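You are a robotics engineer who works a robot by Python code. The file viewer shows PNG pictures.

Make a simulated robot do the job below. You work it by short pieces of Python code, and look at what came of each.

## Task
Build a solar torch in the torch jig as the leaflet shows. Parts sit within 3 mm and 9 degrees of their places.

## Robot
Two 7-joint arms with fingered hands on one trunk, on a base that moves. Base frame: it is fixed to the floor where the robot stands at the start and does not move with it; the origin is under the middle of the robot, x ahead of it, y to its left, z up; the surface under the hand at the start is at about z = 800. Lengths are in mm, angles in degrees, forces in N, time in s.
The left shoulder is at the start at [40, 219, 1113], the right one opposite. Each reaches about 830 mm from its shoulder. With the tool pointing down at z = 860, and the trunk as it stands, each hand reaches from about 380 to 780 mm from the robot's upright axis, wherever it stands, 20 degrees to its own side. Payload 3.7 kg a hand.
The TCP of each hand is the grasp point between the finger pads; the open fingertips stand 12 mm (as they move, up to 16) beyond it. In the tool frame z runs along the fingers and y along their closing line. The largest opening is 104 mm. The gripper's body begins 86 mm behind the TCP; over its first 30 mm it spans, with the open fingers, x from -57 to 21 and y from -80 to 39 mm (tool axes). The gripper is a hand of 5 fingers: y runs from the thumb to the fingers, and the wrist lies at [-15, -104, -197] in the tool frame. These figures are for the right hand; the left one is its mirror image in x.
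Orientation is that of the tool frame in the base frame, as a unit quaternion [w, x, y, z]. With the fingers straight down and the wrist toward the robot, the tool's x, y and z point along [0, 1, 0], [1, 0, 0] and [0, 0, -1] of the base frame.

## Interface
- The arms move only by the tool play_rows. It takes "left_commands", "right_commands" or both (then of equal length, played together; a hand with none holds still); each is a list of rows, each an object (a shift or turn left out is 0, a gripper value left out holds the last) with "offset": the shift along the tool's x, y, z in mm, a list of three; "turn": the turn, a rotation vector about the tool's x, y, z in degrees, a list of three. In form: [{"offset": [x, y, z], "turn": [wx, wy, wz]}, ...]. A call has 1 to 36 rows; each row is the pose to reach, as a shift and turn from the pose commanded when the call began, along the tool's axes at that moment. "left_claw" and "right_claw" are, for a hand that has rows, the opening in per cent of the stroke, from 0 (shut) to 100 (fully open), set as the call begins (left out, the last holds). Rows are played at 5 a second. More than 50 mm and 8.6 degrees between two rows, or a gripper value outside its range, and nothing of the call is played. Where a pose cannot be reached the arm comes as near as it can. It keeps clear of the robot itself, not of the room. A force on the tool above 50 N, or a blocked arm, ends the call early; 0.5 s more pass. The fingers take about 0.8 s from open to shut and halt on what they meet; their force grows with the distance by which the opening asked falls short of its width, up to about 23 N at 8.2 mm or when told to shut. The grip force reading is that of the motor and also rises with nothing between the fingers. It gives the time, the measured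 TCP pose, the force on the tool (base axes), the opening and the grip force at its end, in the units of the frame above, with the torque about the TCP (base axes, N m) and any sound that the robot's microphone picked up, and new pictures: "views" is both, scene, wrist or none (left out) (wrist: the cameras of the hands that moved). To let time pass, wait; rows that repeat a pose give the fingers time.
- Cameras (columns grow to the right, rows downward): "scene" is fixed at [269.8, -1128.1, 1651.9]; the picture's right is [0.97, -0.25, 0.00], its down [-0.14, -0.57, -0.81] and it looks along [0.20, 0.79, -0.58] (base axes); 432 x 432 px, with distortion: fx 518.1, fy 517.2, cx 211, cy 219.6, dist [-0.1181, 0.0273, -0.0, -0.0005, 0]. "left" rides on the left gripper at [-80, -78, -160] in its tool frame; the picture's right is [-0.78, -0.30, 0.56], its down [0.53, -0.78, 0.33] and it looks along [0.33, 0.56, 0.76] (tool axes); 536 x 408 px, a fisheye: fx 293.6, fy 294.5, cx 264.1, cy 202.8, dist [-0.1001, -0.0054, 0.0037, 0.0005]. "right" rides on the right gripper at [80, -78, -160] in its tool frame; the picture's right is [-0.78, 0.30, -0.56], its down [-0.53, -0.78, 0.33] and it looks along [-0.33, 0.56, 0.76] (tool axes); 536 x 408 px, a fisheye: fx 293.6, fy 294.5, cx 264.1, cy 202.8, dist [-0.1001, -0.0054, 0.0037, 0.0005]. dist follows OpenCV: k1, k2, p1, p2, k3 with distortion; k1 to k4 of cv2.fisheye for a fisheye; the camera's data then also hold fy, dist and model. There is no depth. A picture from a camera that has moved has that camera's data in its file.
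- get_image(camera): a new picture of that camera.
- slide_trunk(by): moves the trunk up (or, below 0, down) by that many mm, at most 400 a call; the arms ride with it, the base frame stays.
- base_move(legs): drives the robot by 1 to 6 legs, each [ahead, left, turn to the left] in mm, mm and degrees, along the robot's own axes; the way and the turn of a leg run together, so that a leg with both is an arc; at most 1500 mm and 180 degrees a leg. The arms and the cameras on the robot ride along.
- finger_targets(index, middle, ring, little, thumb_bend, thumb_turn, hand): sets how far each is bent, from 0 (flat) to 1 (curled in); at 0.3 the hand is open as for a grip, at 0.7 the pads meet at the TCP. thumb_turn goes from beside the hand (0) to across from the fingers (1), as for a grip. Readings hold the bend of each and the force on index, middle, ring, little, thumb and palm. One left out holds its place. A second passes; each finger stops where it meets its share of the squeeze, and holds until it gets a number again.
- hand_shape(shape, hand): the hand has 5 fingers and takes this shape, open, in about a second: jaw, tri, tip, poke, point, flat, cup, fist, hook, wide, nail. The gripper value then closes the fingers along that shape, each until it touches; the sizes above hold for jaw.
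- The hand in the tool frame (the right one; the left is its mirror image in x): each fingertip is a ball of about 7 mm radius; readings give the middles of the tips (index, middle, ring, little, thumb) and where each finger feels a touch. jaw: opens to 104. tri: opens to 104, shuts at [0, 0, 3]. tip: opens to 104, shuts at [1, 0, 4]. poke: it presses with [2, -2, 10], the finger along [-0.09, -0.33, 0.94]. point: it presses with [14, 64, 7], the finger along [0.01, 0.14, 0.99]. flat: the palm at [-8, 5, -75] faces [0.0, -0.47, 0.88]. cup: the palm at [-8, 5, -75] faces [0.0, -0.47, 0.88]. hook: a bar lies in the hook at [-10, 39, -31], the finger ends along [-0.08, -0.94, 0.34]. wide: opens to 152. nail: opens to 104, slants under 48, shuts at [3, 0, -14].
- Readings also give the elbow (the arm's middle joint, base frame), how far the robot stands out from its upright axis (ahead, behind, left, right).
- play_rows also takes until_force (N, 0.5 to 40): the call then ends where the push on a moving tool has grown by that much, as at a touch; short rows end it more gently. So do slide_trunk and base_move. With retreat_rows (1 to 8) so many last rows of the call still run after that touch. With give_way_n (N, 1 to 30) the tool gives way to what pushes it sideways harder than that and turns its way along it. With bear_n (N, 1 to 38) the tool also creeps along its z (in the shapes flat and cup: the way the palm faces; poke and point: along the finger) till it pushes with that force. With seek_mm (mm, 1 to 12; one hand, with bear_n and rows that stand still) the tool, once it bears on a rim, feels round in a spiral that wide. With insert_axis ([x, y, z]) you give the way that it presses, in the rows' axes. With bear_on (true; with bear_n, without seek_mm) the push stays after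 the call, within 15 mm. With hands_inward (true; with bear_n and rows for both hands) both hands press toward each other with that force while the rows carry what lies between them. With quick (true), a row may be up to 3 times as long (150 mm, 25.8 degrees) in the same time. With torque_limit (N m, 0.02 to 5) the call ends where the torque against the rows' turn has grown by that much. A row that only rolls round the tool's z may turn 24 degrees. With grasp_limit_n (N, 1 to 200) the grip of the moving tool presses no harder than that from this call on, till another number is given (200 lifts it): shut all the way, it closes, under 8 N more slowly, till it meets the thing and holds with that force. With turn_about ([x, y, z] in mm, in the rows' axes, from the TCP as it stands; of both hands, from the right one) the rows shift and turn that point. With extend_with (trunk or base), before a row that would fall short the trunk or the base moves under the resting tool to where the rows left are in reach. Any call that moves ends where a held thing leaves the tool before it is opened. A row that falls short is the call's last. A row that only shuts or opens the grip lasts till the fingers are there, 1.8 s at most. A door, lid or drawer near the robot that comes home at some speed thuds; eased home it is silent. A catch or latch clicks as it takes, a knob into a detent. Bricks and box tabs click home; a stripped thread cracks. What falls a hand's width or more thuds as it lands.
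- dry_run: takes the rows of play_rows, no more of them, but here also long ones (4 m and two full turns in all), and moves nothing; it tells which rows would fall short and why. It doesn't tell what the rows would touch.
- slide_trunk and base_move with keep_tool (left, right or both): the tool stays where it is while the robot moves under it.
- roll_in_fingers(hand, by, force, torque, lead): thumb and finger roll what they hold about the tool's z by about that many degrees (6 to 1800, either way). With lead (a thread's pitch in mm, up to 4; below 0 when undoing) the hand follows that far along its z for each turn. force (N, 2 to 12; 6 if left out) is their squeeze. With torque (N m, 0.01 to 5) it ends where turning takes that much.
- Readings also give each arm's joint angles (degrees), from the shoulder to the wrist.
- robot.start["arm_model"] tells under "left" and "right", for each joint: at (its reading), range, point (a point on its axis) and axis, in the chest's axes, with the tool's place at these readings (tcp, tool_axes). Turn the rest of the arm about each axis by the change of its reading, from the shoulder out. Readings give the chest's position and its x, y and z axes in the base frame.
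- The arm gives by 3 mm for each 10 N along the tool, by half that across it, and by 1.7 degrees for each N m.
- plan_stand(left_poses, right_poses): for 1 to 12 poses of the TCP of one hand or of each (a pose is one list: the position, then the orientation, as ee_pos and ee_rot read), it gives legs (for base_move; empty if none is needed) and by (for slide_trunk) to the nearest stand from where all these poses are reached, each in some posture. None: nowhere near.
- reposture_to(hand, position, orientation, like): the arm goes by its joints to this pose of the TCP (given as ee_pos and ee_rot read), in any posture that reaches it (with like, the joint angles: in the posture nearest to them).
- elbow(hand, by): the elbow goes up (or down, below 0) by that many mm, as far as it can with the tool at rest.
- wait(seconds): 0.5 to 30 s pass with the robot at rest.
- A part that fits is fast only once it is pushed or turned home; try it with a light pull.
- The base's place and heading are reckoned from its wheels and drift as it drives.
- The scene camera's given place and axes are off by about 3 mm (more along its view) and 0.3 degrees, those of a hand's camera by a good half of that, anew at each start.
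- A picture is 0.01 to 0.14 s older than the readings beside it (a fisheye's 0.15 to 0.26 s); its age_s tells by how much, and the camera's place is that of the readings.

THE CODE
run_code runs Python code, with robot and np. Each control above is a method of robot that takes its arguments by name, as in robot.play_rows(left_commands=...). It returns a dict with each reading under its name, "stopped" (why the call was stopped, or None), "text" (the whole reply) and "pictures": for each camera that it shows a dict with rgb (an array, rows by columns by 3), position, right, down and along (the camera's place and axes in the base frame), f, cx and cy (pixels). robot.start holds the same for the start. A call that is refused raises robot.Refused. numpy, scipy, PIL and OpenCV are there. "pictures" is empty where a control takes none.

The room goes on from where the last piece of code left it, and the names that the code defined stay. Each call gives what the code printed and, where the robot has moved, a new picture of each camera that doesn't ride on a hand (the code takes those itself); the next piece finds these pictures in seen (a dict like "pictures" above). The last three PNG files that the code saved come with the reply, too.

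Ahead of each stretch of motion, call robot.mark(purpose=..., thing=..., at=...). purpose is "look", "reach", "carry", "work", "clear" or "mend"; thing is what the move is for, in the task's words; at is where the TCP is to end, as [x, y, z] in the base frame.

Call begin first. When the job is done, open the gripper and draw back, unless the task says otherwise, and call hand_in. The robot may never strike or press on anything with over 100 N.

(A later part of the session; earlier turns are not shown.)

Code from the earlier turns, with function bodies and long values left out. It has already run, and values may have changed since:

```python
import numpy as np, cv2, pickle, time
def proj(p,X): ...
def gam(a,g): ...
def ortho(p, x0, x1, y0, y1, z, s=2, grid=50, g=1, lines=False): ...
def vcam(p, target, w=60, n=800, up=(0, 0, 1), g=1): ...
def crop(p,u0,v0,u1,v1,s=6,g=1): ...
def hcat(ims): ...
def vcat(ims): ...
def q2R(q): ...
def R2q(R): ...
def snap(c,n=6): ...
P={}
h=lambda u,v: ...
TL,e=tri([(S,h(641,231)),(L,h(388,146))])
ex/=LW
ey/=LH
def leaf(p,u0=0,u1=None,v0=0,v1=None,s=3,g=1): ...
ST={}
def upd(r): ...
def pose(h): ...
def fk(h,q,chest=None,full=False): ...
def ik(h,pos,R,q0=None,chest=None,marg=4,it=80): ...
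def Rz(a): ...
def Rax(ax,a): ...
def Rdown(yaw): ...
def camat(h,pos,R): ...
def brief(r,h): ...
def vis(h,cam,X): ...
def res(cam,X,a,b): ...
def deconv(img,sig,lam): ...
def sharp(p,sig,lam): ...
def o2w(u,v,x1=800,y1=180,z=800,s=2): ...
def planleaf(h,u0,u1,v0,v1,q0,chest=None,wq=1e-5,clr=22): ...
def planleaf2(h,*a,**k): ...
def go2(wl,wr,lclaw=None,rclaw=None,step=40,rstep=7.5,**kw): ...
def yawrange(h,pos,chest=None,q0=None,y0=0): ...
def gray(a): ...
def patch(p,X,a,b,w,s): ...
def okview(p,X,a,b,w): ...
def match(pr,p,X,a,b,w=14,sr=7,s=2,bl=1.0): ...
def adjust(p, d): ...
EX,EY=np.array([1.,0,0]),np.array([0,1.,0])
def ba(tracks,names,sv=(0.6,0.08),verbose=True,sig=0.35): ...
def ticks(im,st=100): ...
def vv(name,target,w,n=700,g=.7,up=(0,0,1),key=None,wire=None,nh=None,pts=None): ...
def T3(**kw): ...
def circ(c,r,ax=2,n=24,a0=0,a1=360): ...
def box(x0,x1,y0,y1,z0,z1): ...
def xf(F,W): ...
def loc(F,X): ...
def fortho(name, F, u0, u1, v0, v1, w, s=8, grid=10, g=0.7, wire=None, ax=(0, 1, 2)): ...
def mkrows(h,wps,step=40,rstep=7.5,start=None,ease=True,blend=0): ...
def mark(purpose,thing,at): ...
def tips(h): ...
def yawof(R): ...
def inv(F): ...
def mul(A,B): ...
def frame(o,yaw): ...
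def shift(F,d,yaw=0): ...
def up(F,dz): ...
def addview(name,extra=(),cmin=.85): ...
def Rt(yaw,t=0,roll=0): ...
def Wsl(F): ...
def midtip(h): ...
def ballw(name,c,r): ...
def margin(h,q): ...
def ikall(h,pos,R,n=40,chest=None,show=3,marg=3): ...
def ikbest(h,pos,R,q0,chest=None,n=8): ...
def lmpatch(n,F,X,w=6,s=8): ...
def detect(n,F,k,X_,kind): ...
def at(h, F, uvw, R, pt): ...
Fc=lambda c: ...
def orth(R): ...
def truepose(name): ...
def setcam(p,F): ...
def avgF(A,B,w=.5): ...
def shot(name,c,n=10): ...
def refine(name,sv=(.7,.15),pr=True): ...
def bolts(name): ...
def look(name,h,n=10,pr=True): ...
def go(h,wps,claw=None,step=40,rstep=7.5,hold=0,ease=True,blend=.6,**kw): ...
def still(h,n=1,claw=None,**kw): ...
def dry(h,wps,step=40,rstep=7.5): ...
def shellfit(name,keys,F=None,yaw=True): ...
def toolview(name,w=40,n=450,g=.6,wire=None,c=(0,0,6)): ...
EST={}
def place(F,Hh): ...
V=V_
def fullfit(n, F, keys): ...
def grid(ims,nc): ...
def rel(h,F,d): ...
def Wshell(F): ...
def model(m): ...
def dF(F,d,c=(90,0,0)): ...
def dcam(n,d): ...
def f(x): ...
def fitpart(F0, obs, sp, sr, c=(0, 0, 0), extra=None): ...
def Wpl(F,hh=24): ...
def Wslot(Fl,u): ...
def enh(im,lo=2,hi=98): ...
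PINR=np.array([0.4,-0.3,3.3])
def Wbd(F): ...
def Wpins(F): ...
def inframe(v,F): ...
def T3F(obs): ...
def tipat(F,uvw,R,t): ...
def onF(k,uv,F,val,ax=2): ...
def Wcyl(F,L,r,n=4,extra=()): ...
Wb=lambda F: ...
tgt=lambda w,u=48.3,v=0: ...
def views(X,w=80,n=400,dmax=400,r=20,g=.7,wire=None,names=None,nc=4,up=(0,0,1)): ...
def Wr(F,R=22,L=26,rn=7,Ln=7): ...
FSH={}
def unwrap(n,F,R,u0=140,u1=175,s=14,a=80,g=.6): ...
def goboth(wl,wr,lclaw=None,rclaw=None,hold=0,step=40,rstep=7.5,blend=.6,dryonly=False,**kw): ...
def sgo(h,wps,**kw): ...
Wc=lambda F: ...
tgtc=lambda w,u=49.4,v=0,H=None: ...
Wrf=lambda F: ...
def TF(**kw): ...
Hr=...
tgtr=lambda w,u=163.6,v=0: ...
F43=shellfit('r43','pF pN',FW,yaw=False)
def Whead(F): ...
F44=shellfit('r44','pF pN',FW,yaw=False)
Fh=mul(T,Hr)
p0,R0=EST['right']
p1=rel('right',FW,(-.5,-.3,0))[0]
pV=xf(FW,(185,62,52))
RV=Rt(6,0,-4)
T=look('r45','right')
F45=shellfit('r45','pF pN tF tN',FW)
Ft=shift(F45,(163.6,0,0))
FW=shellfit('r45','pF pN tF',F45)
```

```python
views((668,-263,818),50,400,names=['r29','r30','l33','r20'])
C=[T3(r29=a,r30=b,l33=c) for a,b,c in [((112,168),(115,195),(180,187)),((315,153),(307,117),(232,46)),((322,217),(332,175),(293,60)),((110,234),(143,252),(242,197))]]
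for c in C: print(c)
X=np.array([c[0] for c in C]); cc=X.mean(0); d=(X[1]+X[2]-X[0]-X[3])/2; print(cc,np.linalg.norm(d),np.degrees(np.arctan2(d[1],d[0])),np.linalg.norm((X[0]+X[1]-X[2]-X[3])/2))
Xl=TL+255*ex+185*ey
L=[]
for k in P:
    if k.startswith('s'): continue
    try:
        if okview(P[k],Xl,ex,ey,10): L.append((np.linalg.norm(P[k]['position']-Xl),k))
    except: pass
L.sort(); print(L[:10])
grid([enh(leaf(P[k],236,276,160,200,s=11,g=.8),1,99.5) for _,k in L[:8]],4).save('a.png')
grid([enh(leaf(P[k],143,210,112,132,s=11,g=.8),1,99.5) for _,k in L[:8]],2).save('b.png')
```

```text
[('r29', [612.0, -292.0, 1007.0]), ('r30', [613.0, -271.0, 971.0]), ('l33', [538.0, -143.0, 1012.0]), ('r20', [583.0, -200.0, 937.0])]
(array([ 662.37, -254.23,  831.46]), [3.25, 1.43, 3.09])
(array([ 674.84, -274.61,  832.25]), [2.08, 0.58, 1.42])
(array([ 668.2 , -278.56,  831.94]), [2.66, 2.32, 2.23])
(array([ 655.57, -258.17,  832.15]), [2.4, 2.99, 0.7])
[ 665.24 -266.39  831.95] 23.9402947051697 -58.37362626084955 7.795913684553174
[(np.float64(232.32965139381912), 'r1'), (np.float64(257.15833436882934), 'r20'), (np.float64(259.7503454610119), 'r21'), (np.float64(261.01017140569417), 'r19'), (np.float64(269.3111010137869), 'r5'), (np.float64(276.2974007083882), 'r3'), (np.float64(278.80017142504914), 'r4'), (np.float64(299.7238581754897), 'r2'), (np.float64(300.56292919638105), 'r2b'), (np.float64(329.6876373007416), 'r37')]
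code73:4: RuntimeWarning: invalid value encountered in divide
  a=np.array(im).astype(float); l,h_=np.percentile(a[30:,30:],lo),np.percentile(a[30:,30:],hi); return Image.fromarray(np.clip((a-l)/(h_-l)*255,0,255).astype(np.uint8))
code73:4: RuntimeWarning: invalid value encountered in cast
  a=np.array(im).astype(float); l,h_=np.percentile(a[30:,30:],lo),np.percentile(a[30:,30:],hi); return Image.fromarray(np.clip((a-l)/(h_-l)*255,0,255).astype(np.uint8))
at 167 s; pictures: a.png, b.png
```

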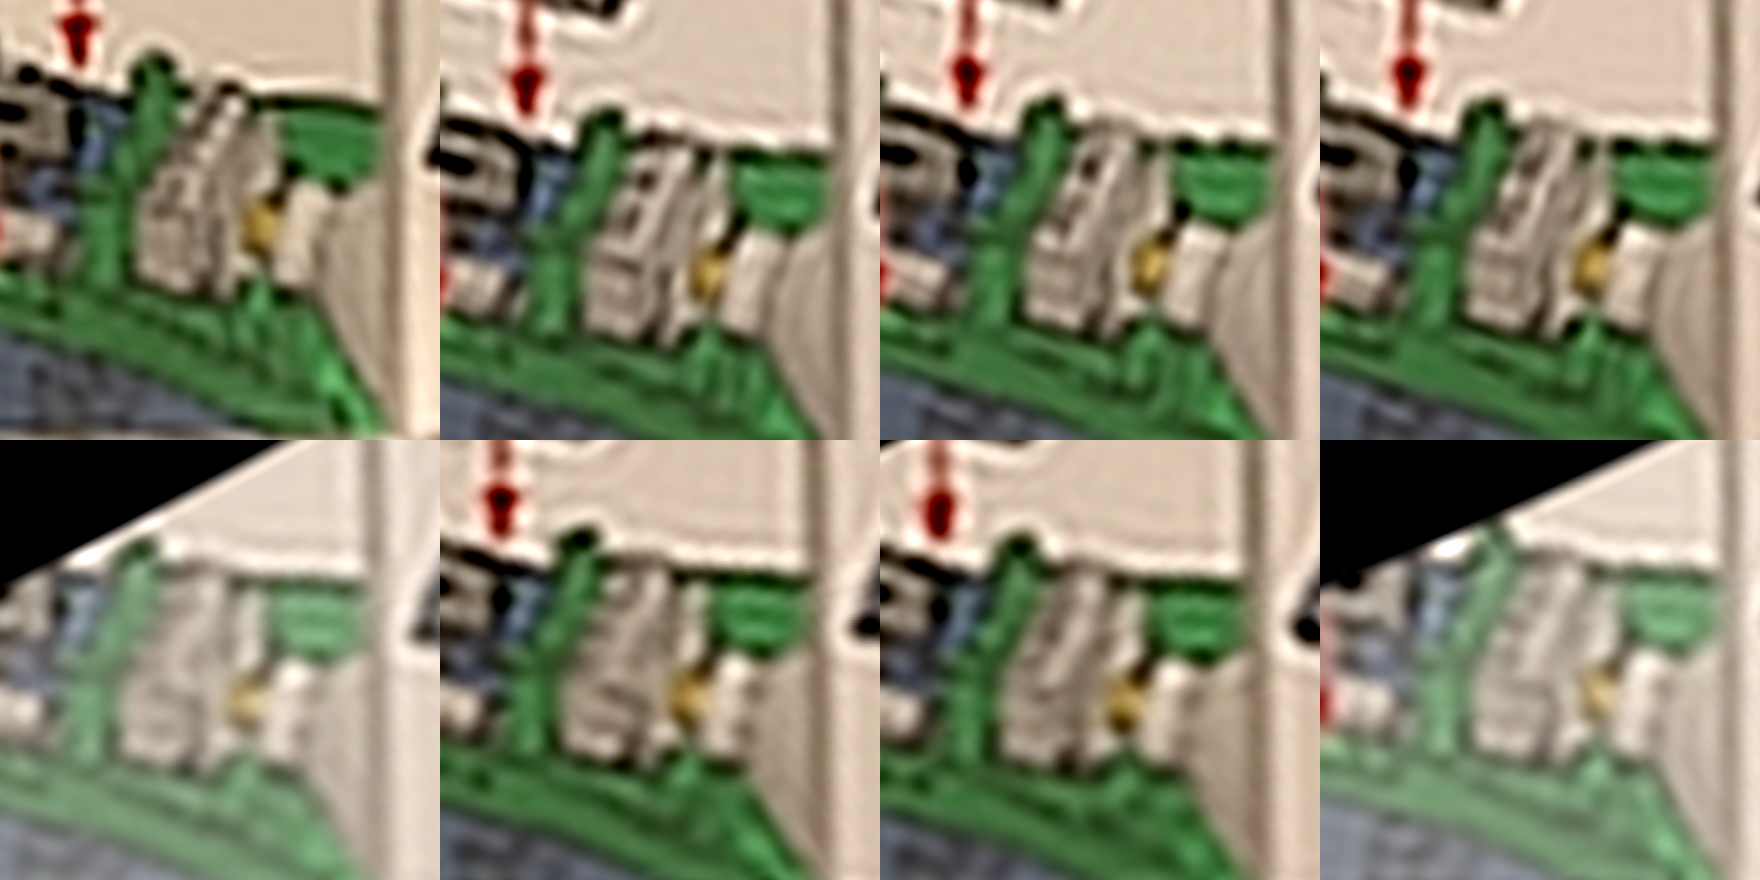

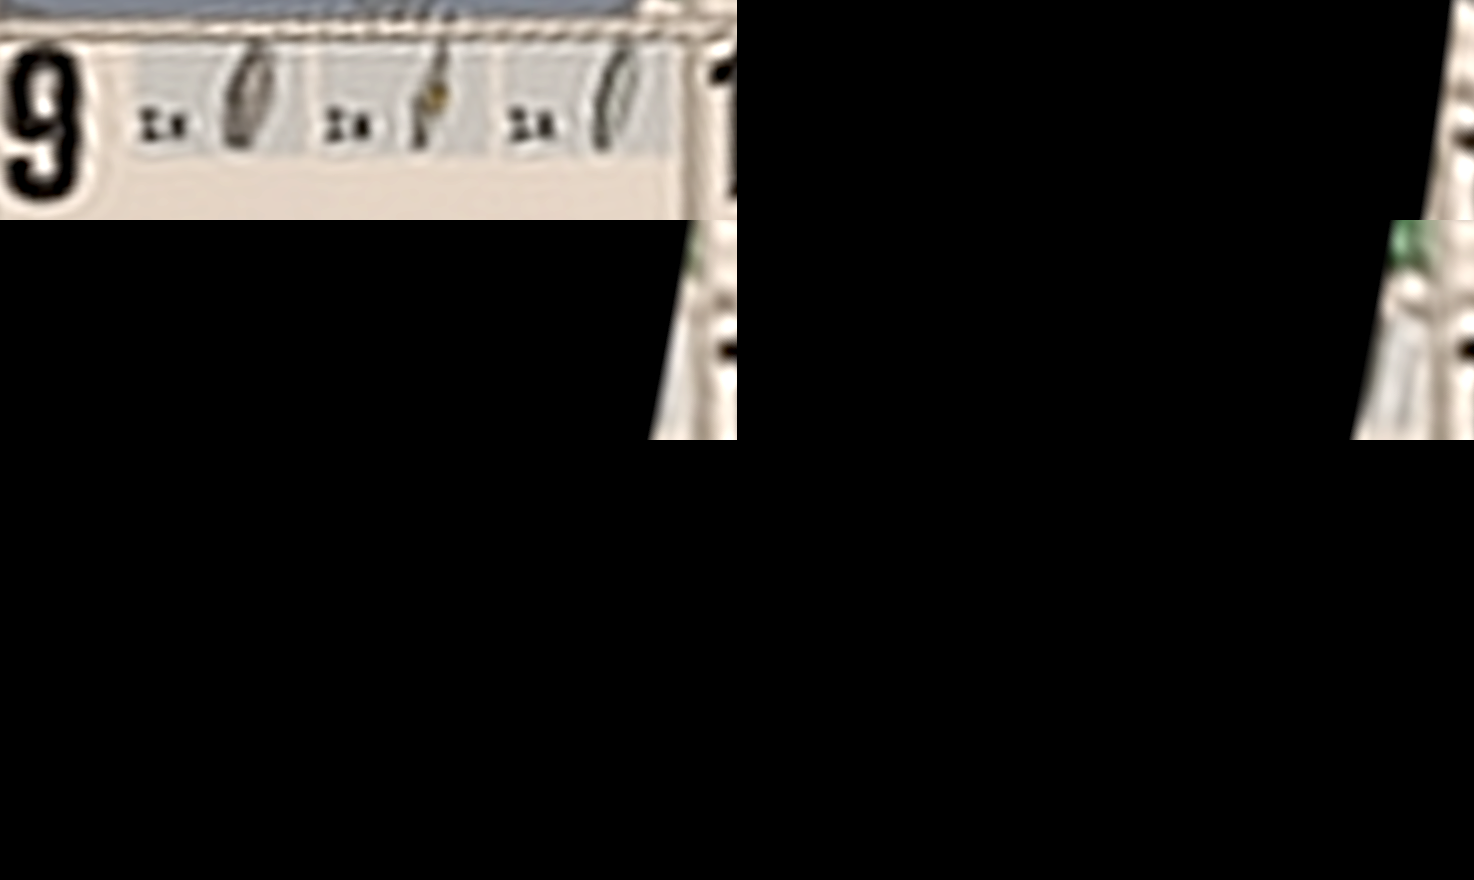

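```python
FH=frame((665.24,-266.39,831.95),31.6)  # x = flat side's normal
L=[k for k in P if okview(P[k],np.array([628,-368,820.]),EX,EY,4) and np.linalg.norm(P[k]['position']-[628,-368,820])<380]
print(L)
views((628,-368,820),60,400,names=[k for k in ['r2','l4','l5','l7','r19','r21','r29','r30','r34','r36','s11','r45'] ]).save('a.png')
vcat([hcat([enh(fortho(n,FSH[n],112,148,-18,18,-2,s=18,grid=2,g=.6)) for n in ['r14','r45']])]).save('b.png')
```

```text
['r2', 'l4', 'r2b', 'l5', 'l6', 'l7', 'l8', 'l9', 'l10', 'r7', 'r8', 'r9', 'r10', 'r11', 'r12', 'r13', 'r14', 'r15', 'r16', 'r17', 'r18', 'r19', 'r20', 'r21', 'l28', 'l29', 'l30', 'r29', 'l35', 'l36']
[('r2', [576.0, -237.0, 1050.0]), ('l4', [386.0, -236.0, 1026.0]), ('l5', [386.0, -229.0, 1003.0]), ('l7', [404.0, -203.0, 1047.0]), ('r19', [583.0, -197.0, 958.0]), ('r21', [584.0, -200.0, 958.0]), ('r29', [612.0, -292.0, 1007.0]), ('r30', [613.0, -271.0, 971.0]), ('r34', [520.0, -212.0, 1039.0]), ('r36', [519.0, -203.0, 1006.0]), ('s11', [271.0, -1129.0, 1652.0]), ('r45', [447.0, -180.0, 1049.0])]
at 167 s; pictures: a.png, b.png
```

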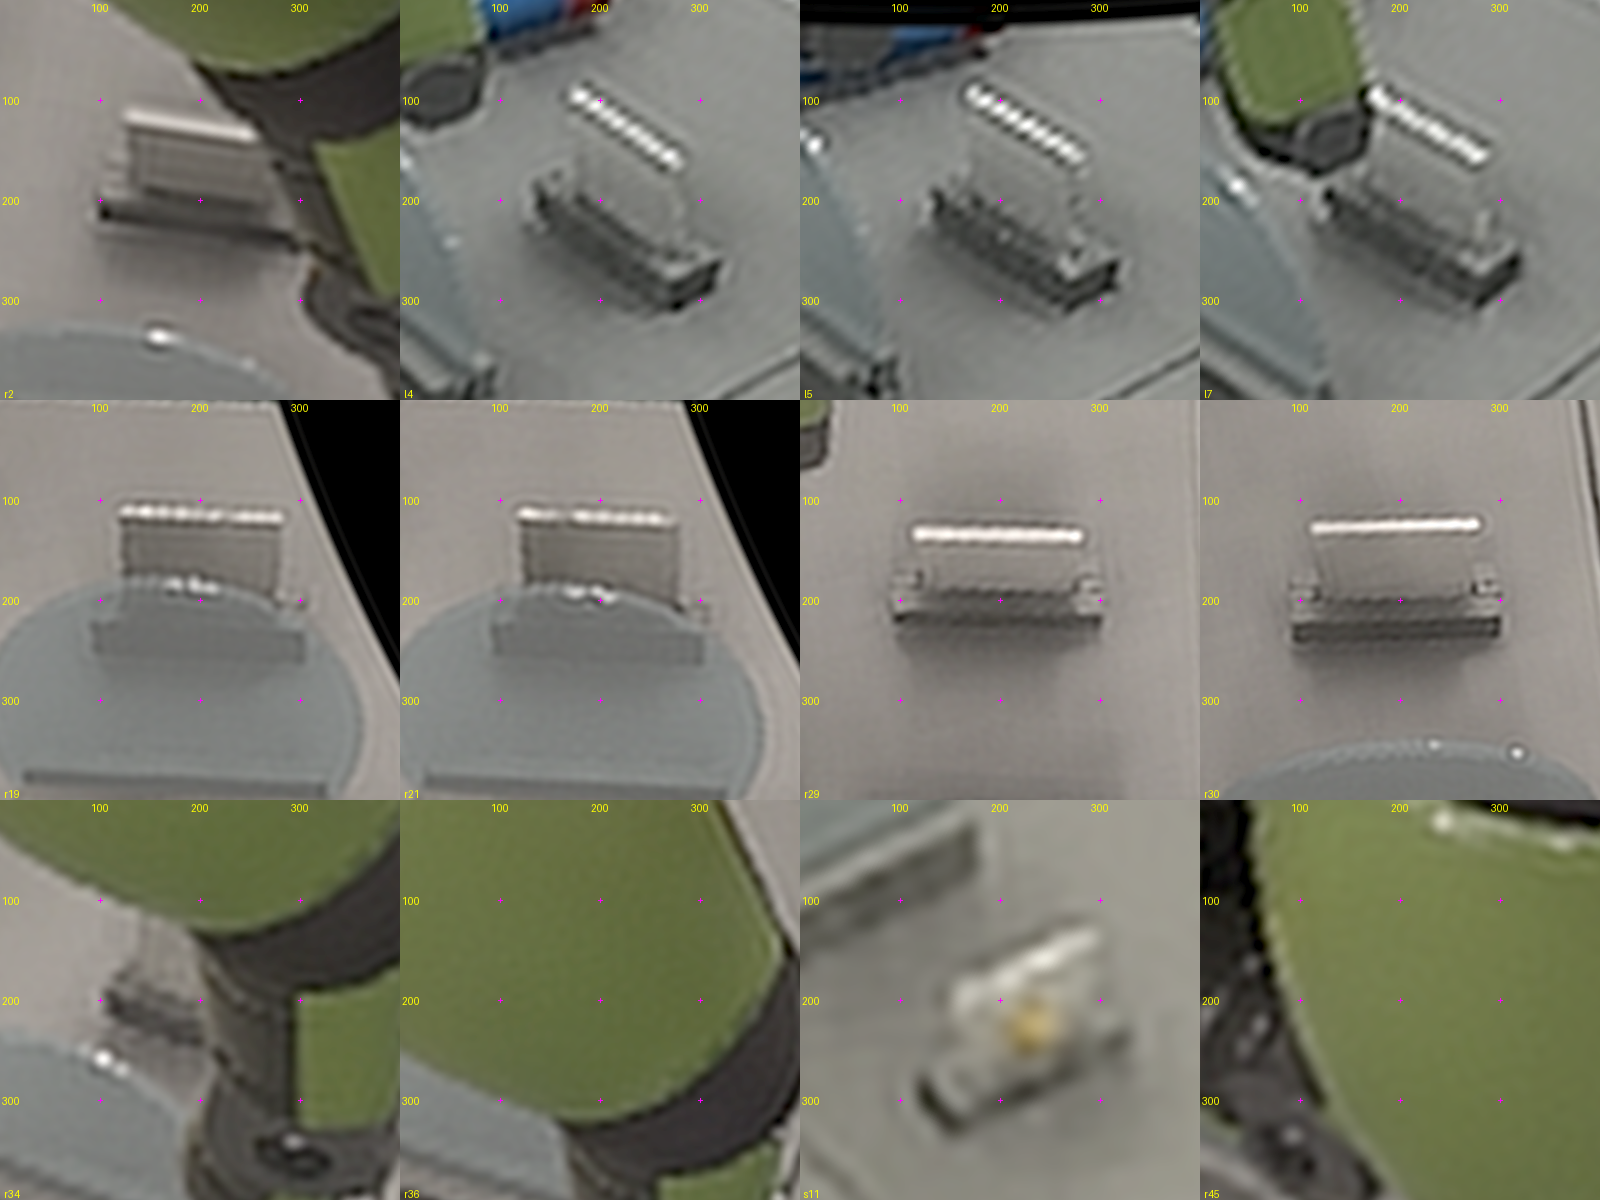

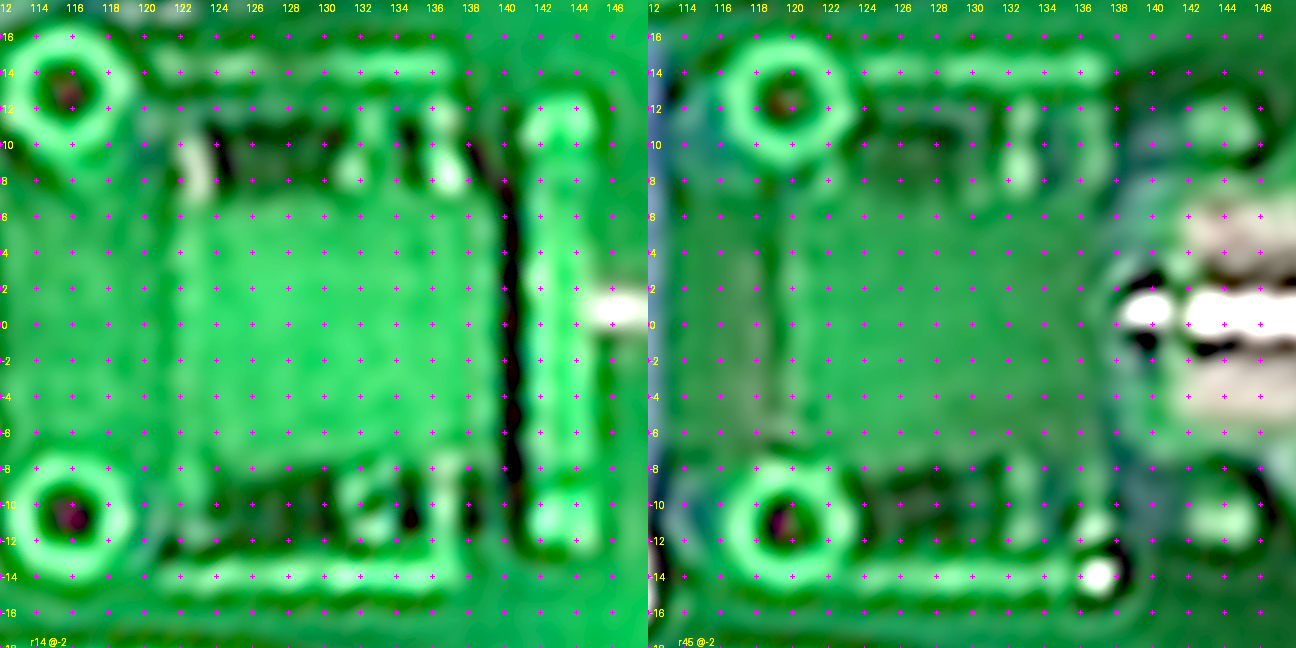

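```python
A=T3(r29=(115,133),r30=(111,128),l4=(173,92),r19=(121,110),l5=(168,90)); B=T3(r29=(282,136),r30=(279,123),l4=(281,163),r19=(283,117),l5=(284,160))
print(A,B); d=A[0]-B[0]; cc=(A[0]+B[0])/2; print(cc,np.linalg.norm(d),np.degrees(np.arctan2(d[1],d[0])))
FL=frame(cc,np.degrees(np.arctan2(d[1],d[0]))-90)
hh=cc[2]-806.7
WL=lambda F,h=23:xf(F,box(-.8,.8,-11.5,11.5,-h,0))
views(cc-[0,0,10],50,500,names=['r29','l5','r30'],wire=WL(FL,hh),nc=3).save('a.png')
yL=yawof(FL[1])-90; print(yL)
for t in (0,-8):
    RL=Rt(yL,t,0); pL=xf(FL,(0,0,-3))-RL@PINR
    dry('right',[(np.array([600,-340,895.]),Rt(-50)),(pL+[0,0,50],RL),(pL,RL,20)])
```

```text
(array([ 640.99, -370.54,  831.71]), [2.13, 2.18, 4.42, 3.63, 3.48]) (array([ 617.4 , -375.93,  830.84]), [1.31, 1.01, 1.54, 4.35, 3.19])
[ 629.2  -373.24  831.28] 24.2120656318692 12.858752025333484
[('r29', [612.0, -292.0, 1007.0]), ('l5', [386.0, -229.0, 1003.0]), ('r30', [613.0, -271.0, 971.0])]
-77.1412479746665
15 rows: every row is in reach
right fingertips at the last pose, as now bent (base frame): [[632.0, -392.0, 827.0], [619.0, -371.0, 878.0], [602.0, -371.0, 887.0], [591.0, -373.0, 893.0], [623.0, -352.0, 828.0]]
16 rows: every row is in reach
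right fingertips at the last pose, as now bent (base frame): [[632.0, -392.0, 824.0], [620.0, -378.0, 878.0], [603.0, -380.0, 887.0], [593.0, -382.0, 894.0], [623.0, -353.0, 831.0]]
at 167 s; pictures: scene, a.png
```

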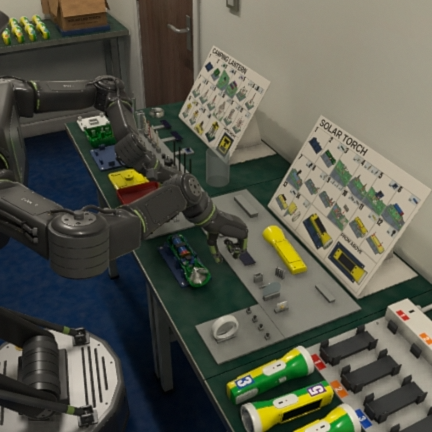

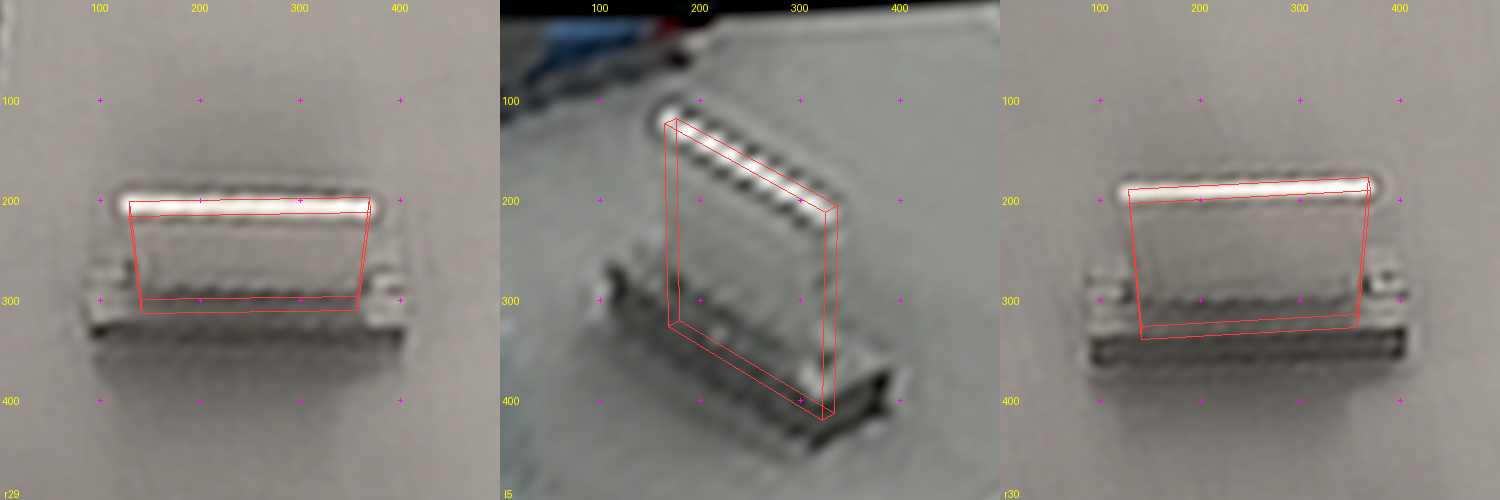

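```python
FL=frame((629.2,-373.2,831.3),-78.7)
WL=lambda F,h=24.4:xf(F,box(-.8,.8,-12,12,-h,0))
RL=Rt(-78.7,6,0); pL=xf(FL,(0,0,-3))-RL@PINR
mark('reach','LED board',pL)
sgo('right',[(np.array([605,-350,895.]),Rt(-62,4)),(pL+[0,0,48],RL),(pL+[0,0,14],RL,22)],claw=16,hold=1,blend=.5)
T=look('r46','right')
tp=xf(T,np.array(ST['right_fingertips'])[[0,4]]); print(loc(FL,tp))
vv('r46',xf(FL,(0,0,-3)),60,900,.7,wire=WL(FL)+[ballw('r46',c,7) for c in tp]).save('a.png')
```

```text
15 rows: every row is in reach
right fingertips at the last pose, as now bent (base frame): [[631.0, -392.0, 843.0], [618.0, -365.0, 891.0], [601.0, -365.0, 900.0], [589.0, -365.0, 906.0], [623.0, -352.0, 840.0]]
[171.0] stop=None pos=[628.5, -371.9, 845.5] F=[0.2, 0.1, -0.1] T=[0.03, -0.03, 0.04] gap=15.5 gf=0.1 ff=[0.0, 0.0, 0.1, 0.0, 0.0, 0.0]
    right joints allow a turn about the tool's z of: [20.0, -90.0]
r46 5 before 1.05 after 0.20 [-0.56  0.37  0.66 -0.05  0.01  0.07]
  true [ 627.21 -372.95  844.54] bias [-1.29 -1.05 -0.96] yaw -78.9 bolts 0
[[ 15.87  -1.57  11.28]
 [-16.22  -1.35   8.55]]
at 171 s; pictures: scene, a.png
```

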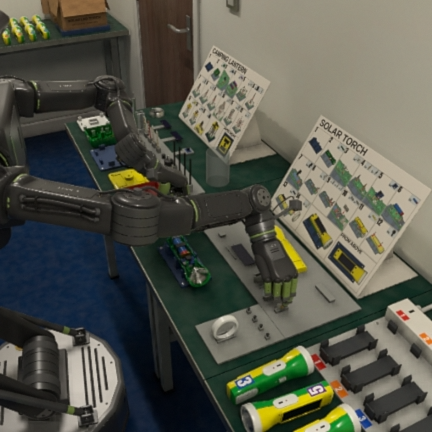

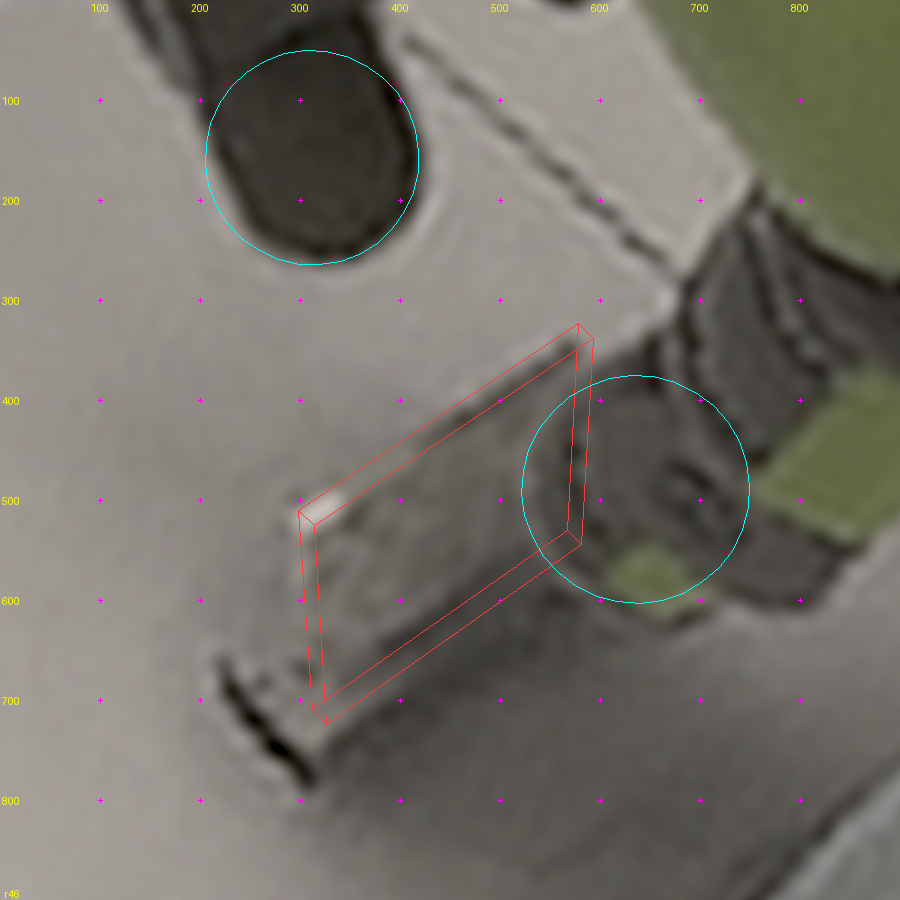

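```python
pL=xf(FL,(0,0,-2.7))-RL@PINR
go('right',[(pL,RL,7)],until_force=3)
r=still('right',2,claw=0,grasp_limit_n=7)
T=look('r47','right')
print(loc(FL,xf(T,np.array(ST['right_fingertips'])[[0,4]])))
HL=mul(inv(T),FL)
vv('r47',xf(FL,(0,0,-8)),55,900,.7,wire=WL(FL)).save('a.png')
```

```text
[172.2] stop=None pos=[628.5, -373.0, 834.1] F=[0.3, 0.4, -0.3] T=[0.03, -0.01, -0.03] gap=15.5 gf=0.1 ff=[0.0, 0.1, 0.1, 0.0, 0.0, 0.1]
    right joints allow a turn about the tool's z of: [20.0, -90.0]
[173.5] stop=None pos=[628.5, -372.8, 834.2] F=[-0.1, 0.8, 0.1] T=[0.0, -0.01, 0.0] gap=0.0 gf=6.9 ff=[6.8, 0.1, 0.0, 0.1, 7.0, 0.1]
    right joints allow a turn about the tool's z of: [20.0, -90.0]
   tips [1.6, 6.2, 4.1] [0.2, -5.8, 3.0] touch [[2.2, 2.3, 4.7], None, None, None, [-0.2, 0.0, 3.1]] meanF [-0.29, 0.15, 0.13]
r47 5 before 1.28 after 0.10 [ 0.27  0.49 -0.56 -0.06  0.06  0.03]
  true [ 628.9  -373.14  833.38] bias [ 0.4  -0.34 -0.82] yaw -78.9 bolts 0
[[ 6.49  1.29 -1.35]
 [-5.57 -0.06 -1.51]]
at 174 s; pictures: scene, a.png
```

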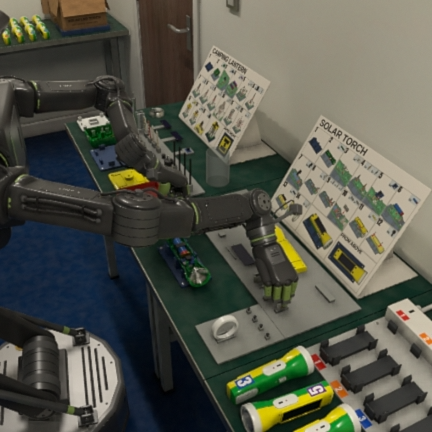

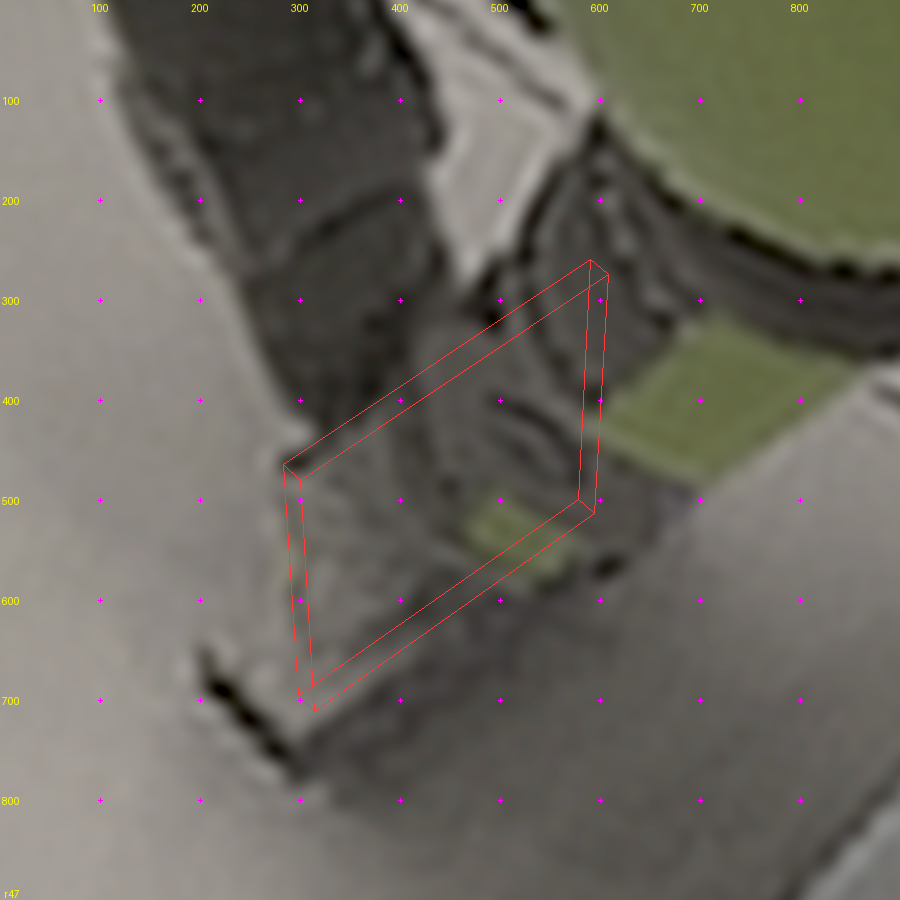

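```python
p0,R0=EST['right']
go('right',[(p0+[0,0,-.1],R0,.1),(p0+FL[1]@[-.3,-.5,-1.7],R0,2)],claw=5,ease=False,blend=0)
r=still('right',2,claw=0,grasp_limit_n=7)
T=look('r48','right')
print(loc(FL,xf(T,np.array(ST['right_fingertips'])[[0,4]])))
HL=mul(inv(T),FL)
vv('r48',xf(FL,(0,0,-8)),55,900,.7,wire=WL(FL)).save('a.png')
```

```text
[175.0] stop=None pos=[629.2, -372.5, 831.2] F=[-0.2, -0.8, -1.0] T=[0.0, -0.01, -0.04] gap=4.1 gf=0.1 ff=[0.1, 0.0, 0.0, 0.0, 0.1, 0.0]
    right joints allow a turn about the tool's z of: [20.0, -90.0]
[176.3] stop=None pos=[629.1, -373.0, 830.7] F=[-0.6, -0.1, 0.3] T=[0.0, 0.01, 0.01] gap=0.1 gf=6.7 ff=[7.3, 0.0, 0.0, 0.0, 7.1, 0.0]
    right joints allow a turn about the tool's z of: [20.0, -90.0]
   tips [1.4, 5.2, 3.8] [0.3, -6.6, 3.8] touch [[1.7, 0.2, 3.8], None, None, None, [0.2, -1.0, 3.9]] meanF [-0.18, -0.05, -0.04]
r48 5 before 0.51 after 0.23 [ 0.39  0.41  0.02 -0.06  0.03 -0.13]
  true [ 628.51 -373.27  830.95] bias [-0.59 -0.27  0.25] yaw -78.5 bolts 0
[[ 5.5   0.72 -3.59]
 [-6.23 -0.41 -4.82]]
at 176 s; pictures: scene, a.png
```

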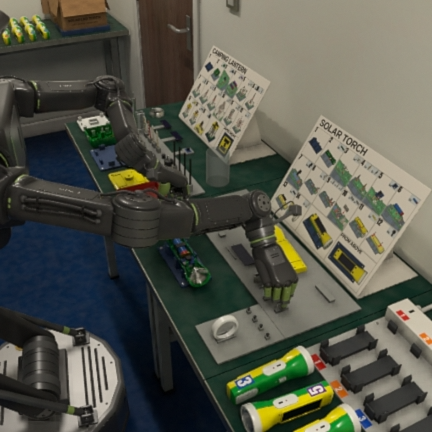

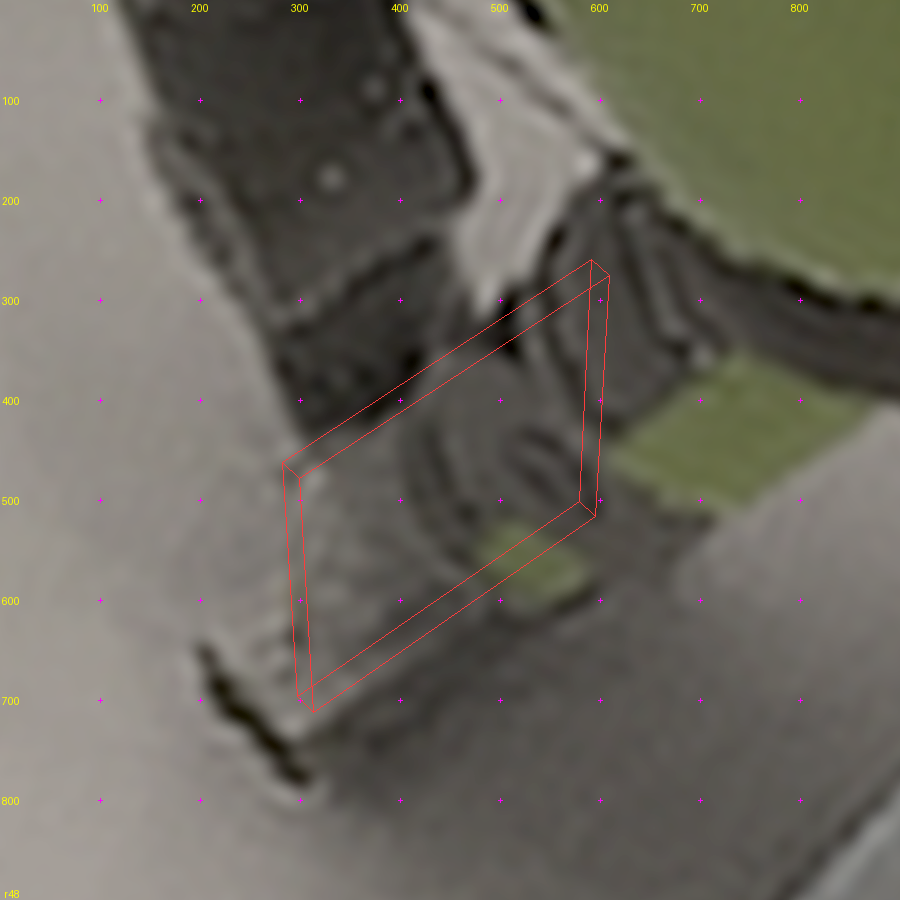

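```python
tgtl=lambda wb,u=134.55,v=0,H=None:place(shift(FW,(u,v,wb+24.4)),HL if H is None else H)
pH,RH=tgtl(11)
p0,R0=EST['right']
mark('carry','LED board',tgtl(-7)[0])
sgo('right',[(p0+[0,0,12],R0,9),(p0+[-6,-4,45],R0,25),(p0+[-45,20,68],RH),(pH+[35,3,22],RH),(pH+[0,0,12],RH,25),(pH,RH,15)],hold=1,blend=.4)
T=look('r49','right'); shot('s12','scene')
F49=shellfit('r49','pF pN',FW,yaw=False)
Fh=mul(T,HL); print(loc(F49,Fh[0]),ST['right_fingertips'][0],ST['right_fingertips'][4])
def Wribs(F): return [(xf(F,w),(255,255,0)) for s in(1,-1) for w in box(133.1,136,8*s,13.3*s,-2,-2)]
hcat([vv('r49',xf(FW,(134,0,14)),70,900,.6,wire=WL(Fh)+Wshell(F49)+Wribs(F49)),vv('s12',xf(FW,(140,0,15)),100,500,.7,wire=WL(Fh))]).save('a.png')
```

```text
12 rows: every row is in reach
right fingertips at the last pose, as now bent (base frame): [[465.0, -230.0, 874.0], [452.0, -218.0, 931.0], [436.0, -216.0, 938.0], [425.0, -217.0, 943.0], [461.0, -219.0, 874.0]]
[179.8] stop=None pos=[461.4, -224.8, 878.4] F=[0.1, -0.1, 0.6] T=[0.0, 0.0, 0.0] gap=0.1 gf=7.2 ff=[6.8, 0.0, 0.0, 0.0, 6.7, 0.1]
    right joints allow a turn about the tool's z of: [220.0, -120.0]
r49 2 before 1.39 after 0.48 [-0.19  0.53 -0.67 -0.1   0.05  0.02]
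  true [ 461.27 -225.96  878.8 ] bias [-0.13 -1.16  0.4 ] yaw -80.5 bolts 0
r49 shell at [-0.52 -0.69 -1.72] yaw -0.82 {'pF': [0.1, 0.1], 'pN': [-0.1, -0.0]}
[134.76  -1.52  36.58] [1.4, 5.2, 3.8] [1.1, -7.4, 2.8]
at 180 s; pictures: scene, a.png
```

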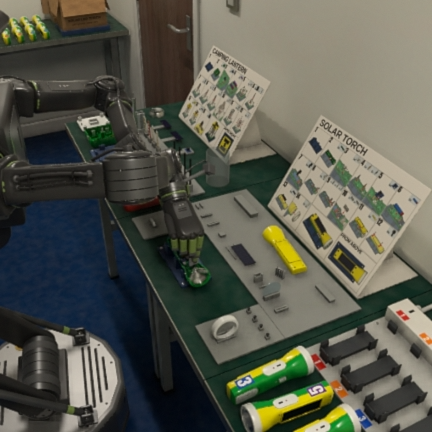

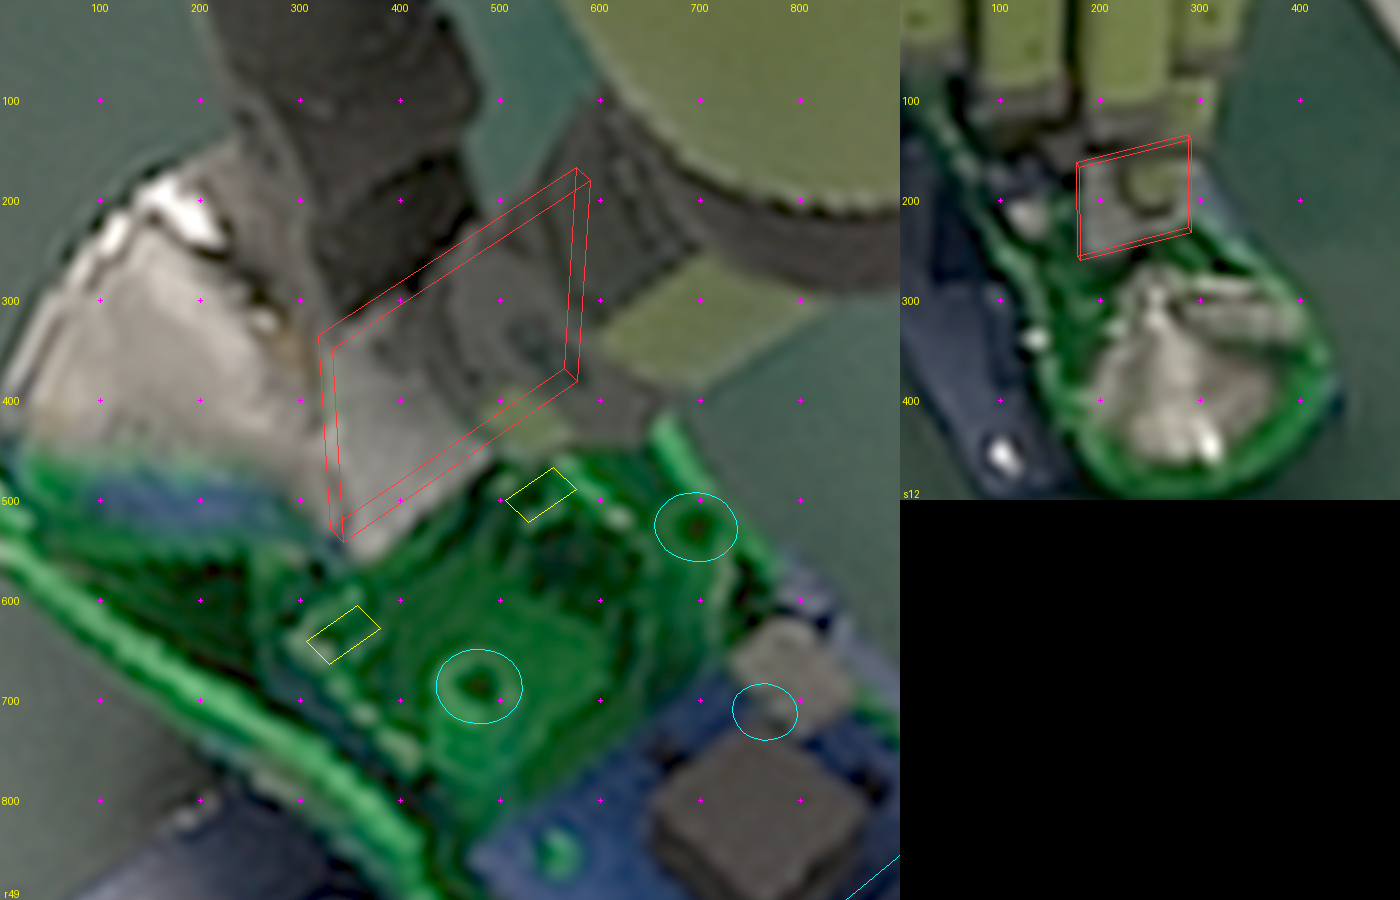

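```python
hcat([enh(vv('r49',xf(Fh,(0,5,-12)),36,700,.6),1,99.8),enh(vv('r48',xf(FL,(0,5,-12)),36,700,.6),1,99.8)]).save('a.png')
```

```text
at 180 s; pictures: a.png
```

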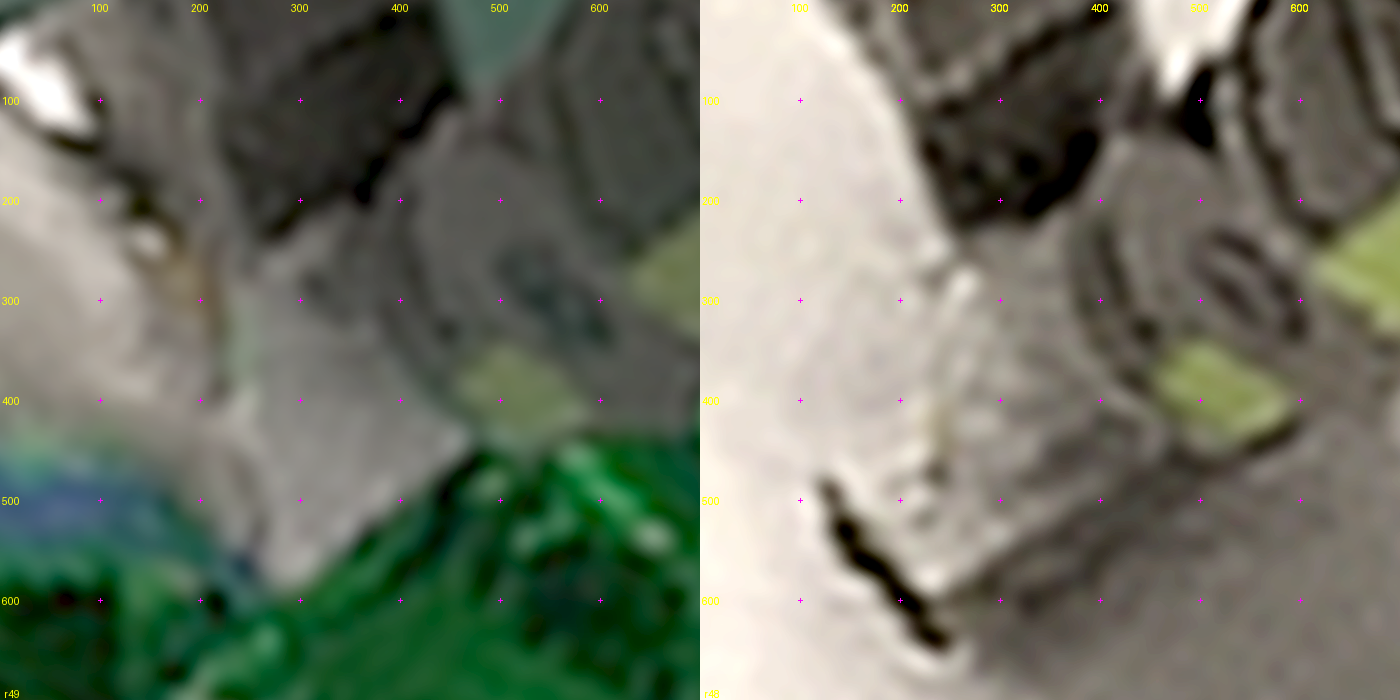

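```python
def linedist(k,F,A,B,uv):
    a,b=proj(V[k],xf(F,np.array([A,B],float))); n=np.array([b[1]-a[1],a[0]-b[0]]); n/=np.linalg.norm(n)
    return (np.array(uv)-a)@n/(V[k]['f']/np.linalg.norm(F[0]-V[k]['position'])*.3)
ex_=lambda F:[linedist('r49',F,(-.8,12,-24.4),(-.8,-12,-24.4),(470,447)),linedist('r49',F,(.8,12,0),(.8,-12,0),(335,207))]
Fit=fitpart(Fh,[('r49',(-.8,12,0),(250,283)),('r49',(-.8,12,-24.4),(288,596))],np.array([.3,.4,.5]),np.array([1.5,8,8]),c=(0,0,-4),extra=ex_)
print(ex_(Fit)); print(loc(F49,xf(Fit,np.array([(0,12,0),(0,-12,0),(0,12,-24.4),(0,-12,-24.4)],float))))
hcat([vv('r49',xf(Fh,(0,5,-12)),36,700,.6,wire=WL(Fit)),vv('s12',xf(Fh,(0,0,-12)),60,600,.7,wire=WL(Fit))]).save('a.png')
```

```text
fit [-0.    0.02 -0.01  0.23  4.76  4.12] res [ 0.2  0.3 -0.1 -0.2]
[np.float64(0.7061135706615073), np.float64(-1.176593383415906)]
[[134.26  10.47  36.64]
 [135.93 -13.47  36.46]
 [132.22  10.51  12.33]
 [133.89 -13.43  12.15]]
at 180 s; pictures: a.png
```

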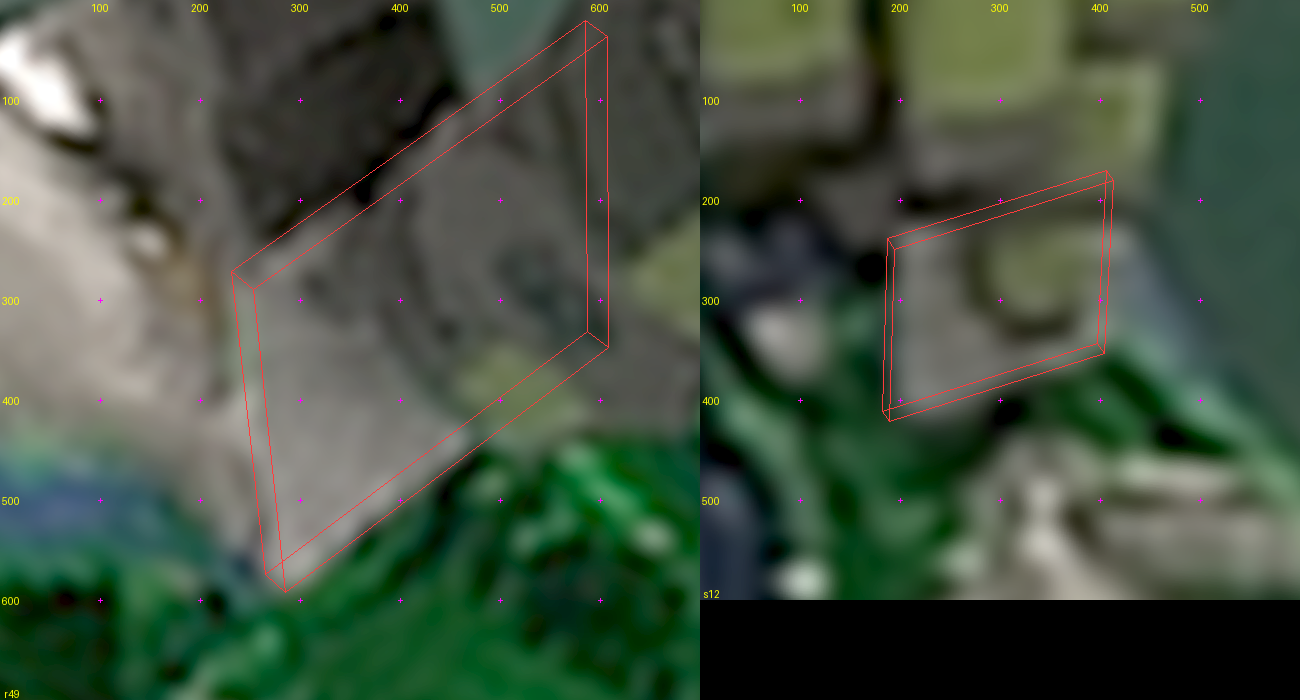

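```python
Fit=shift(shift(Fit,(0,0,-4),.6),(0,0,4))
HL=mul(inv(T),Fit); FW=F49
sgo('right',[(*tgtl(9),5),(*tgtl(0.5),5)],hold=1,blend=.3,until_force=2.5)
T=look('r50','right')
F50=shellfit('r50','pF pN',FW,yaw=False)
Fh=mul(T,HL); print(loc(F50,xf(Fh,np.array([(0,12,0),(0,-12,0),(0,12,-24.4),(0,-12,-24.4)],float))))
hcat([enh(vv('r50',xf(FW,(132,3,4)),46,750,.55,wire=w),1,99.5) for w in [WL(Fh)+Wshell(F50)+Wribs(F50),None]]).save('a.png')
```

```text
4 rows: every row is in reach
right fingertips at the last pose, as now bent (base frame): [[466.0, -230.0, 863.0], [454.0, -212.0, 922.0], [438.0, -209.0, 929.0], [426.0, -209.0, 935.0], [464.0, -218.0, 862.0]]
[181.0] stop=None pos=[462.5, -224.5, 865.3] F=[0.2, 0.2, -0.5] T=[0.02, 0.01, -0.02] gap=0.1 gf=6.3 ff=[6.8, 0.1, 0.0, 0.1, 6.7, 0.1]
    right joints allow a turn about the tool's z of: [210.0, -120.0]
r50 4 before 2.11 after 0.31 [-0.64  1.62 -0.74 -0.04  0.03 -0.08]
  true [ 462.05 -225.87  867.27] bias [-0.45 -1.37  1.97] yaw -84.9 bolts 1
r50 shell at [-0.05 -2.26 -1.72] yaw -0.82 {'pF': [-0.1, 0.2], 'pN': [0.0, -0.2]}
[[134.61  12.81  25.07]
 [134.7  -11.19  25.03]
 [134.55  12.85   0.67]
 [134.65 -11.15   0.63]]
at 181 s; pictures: scene, a.png
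```

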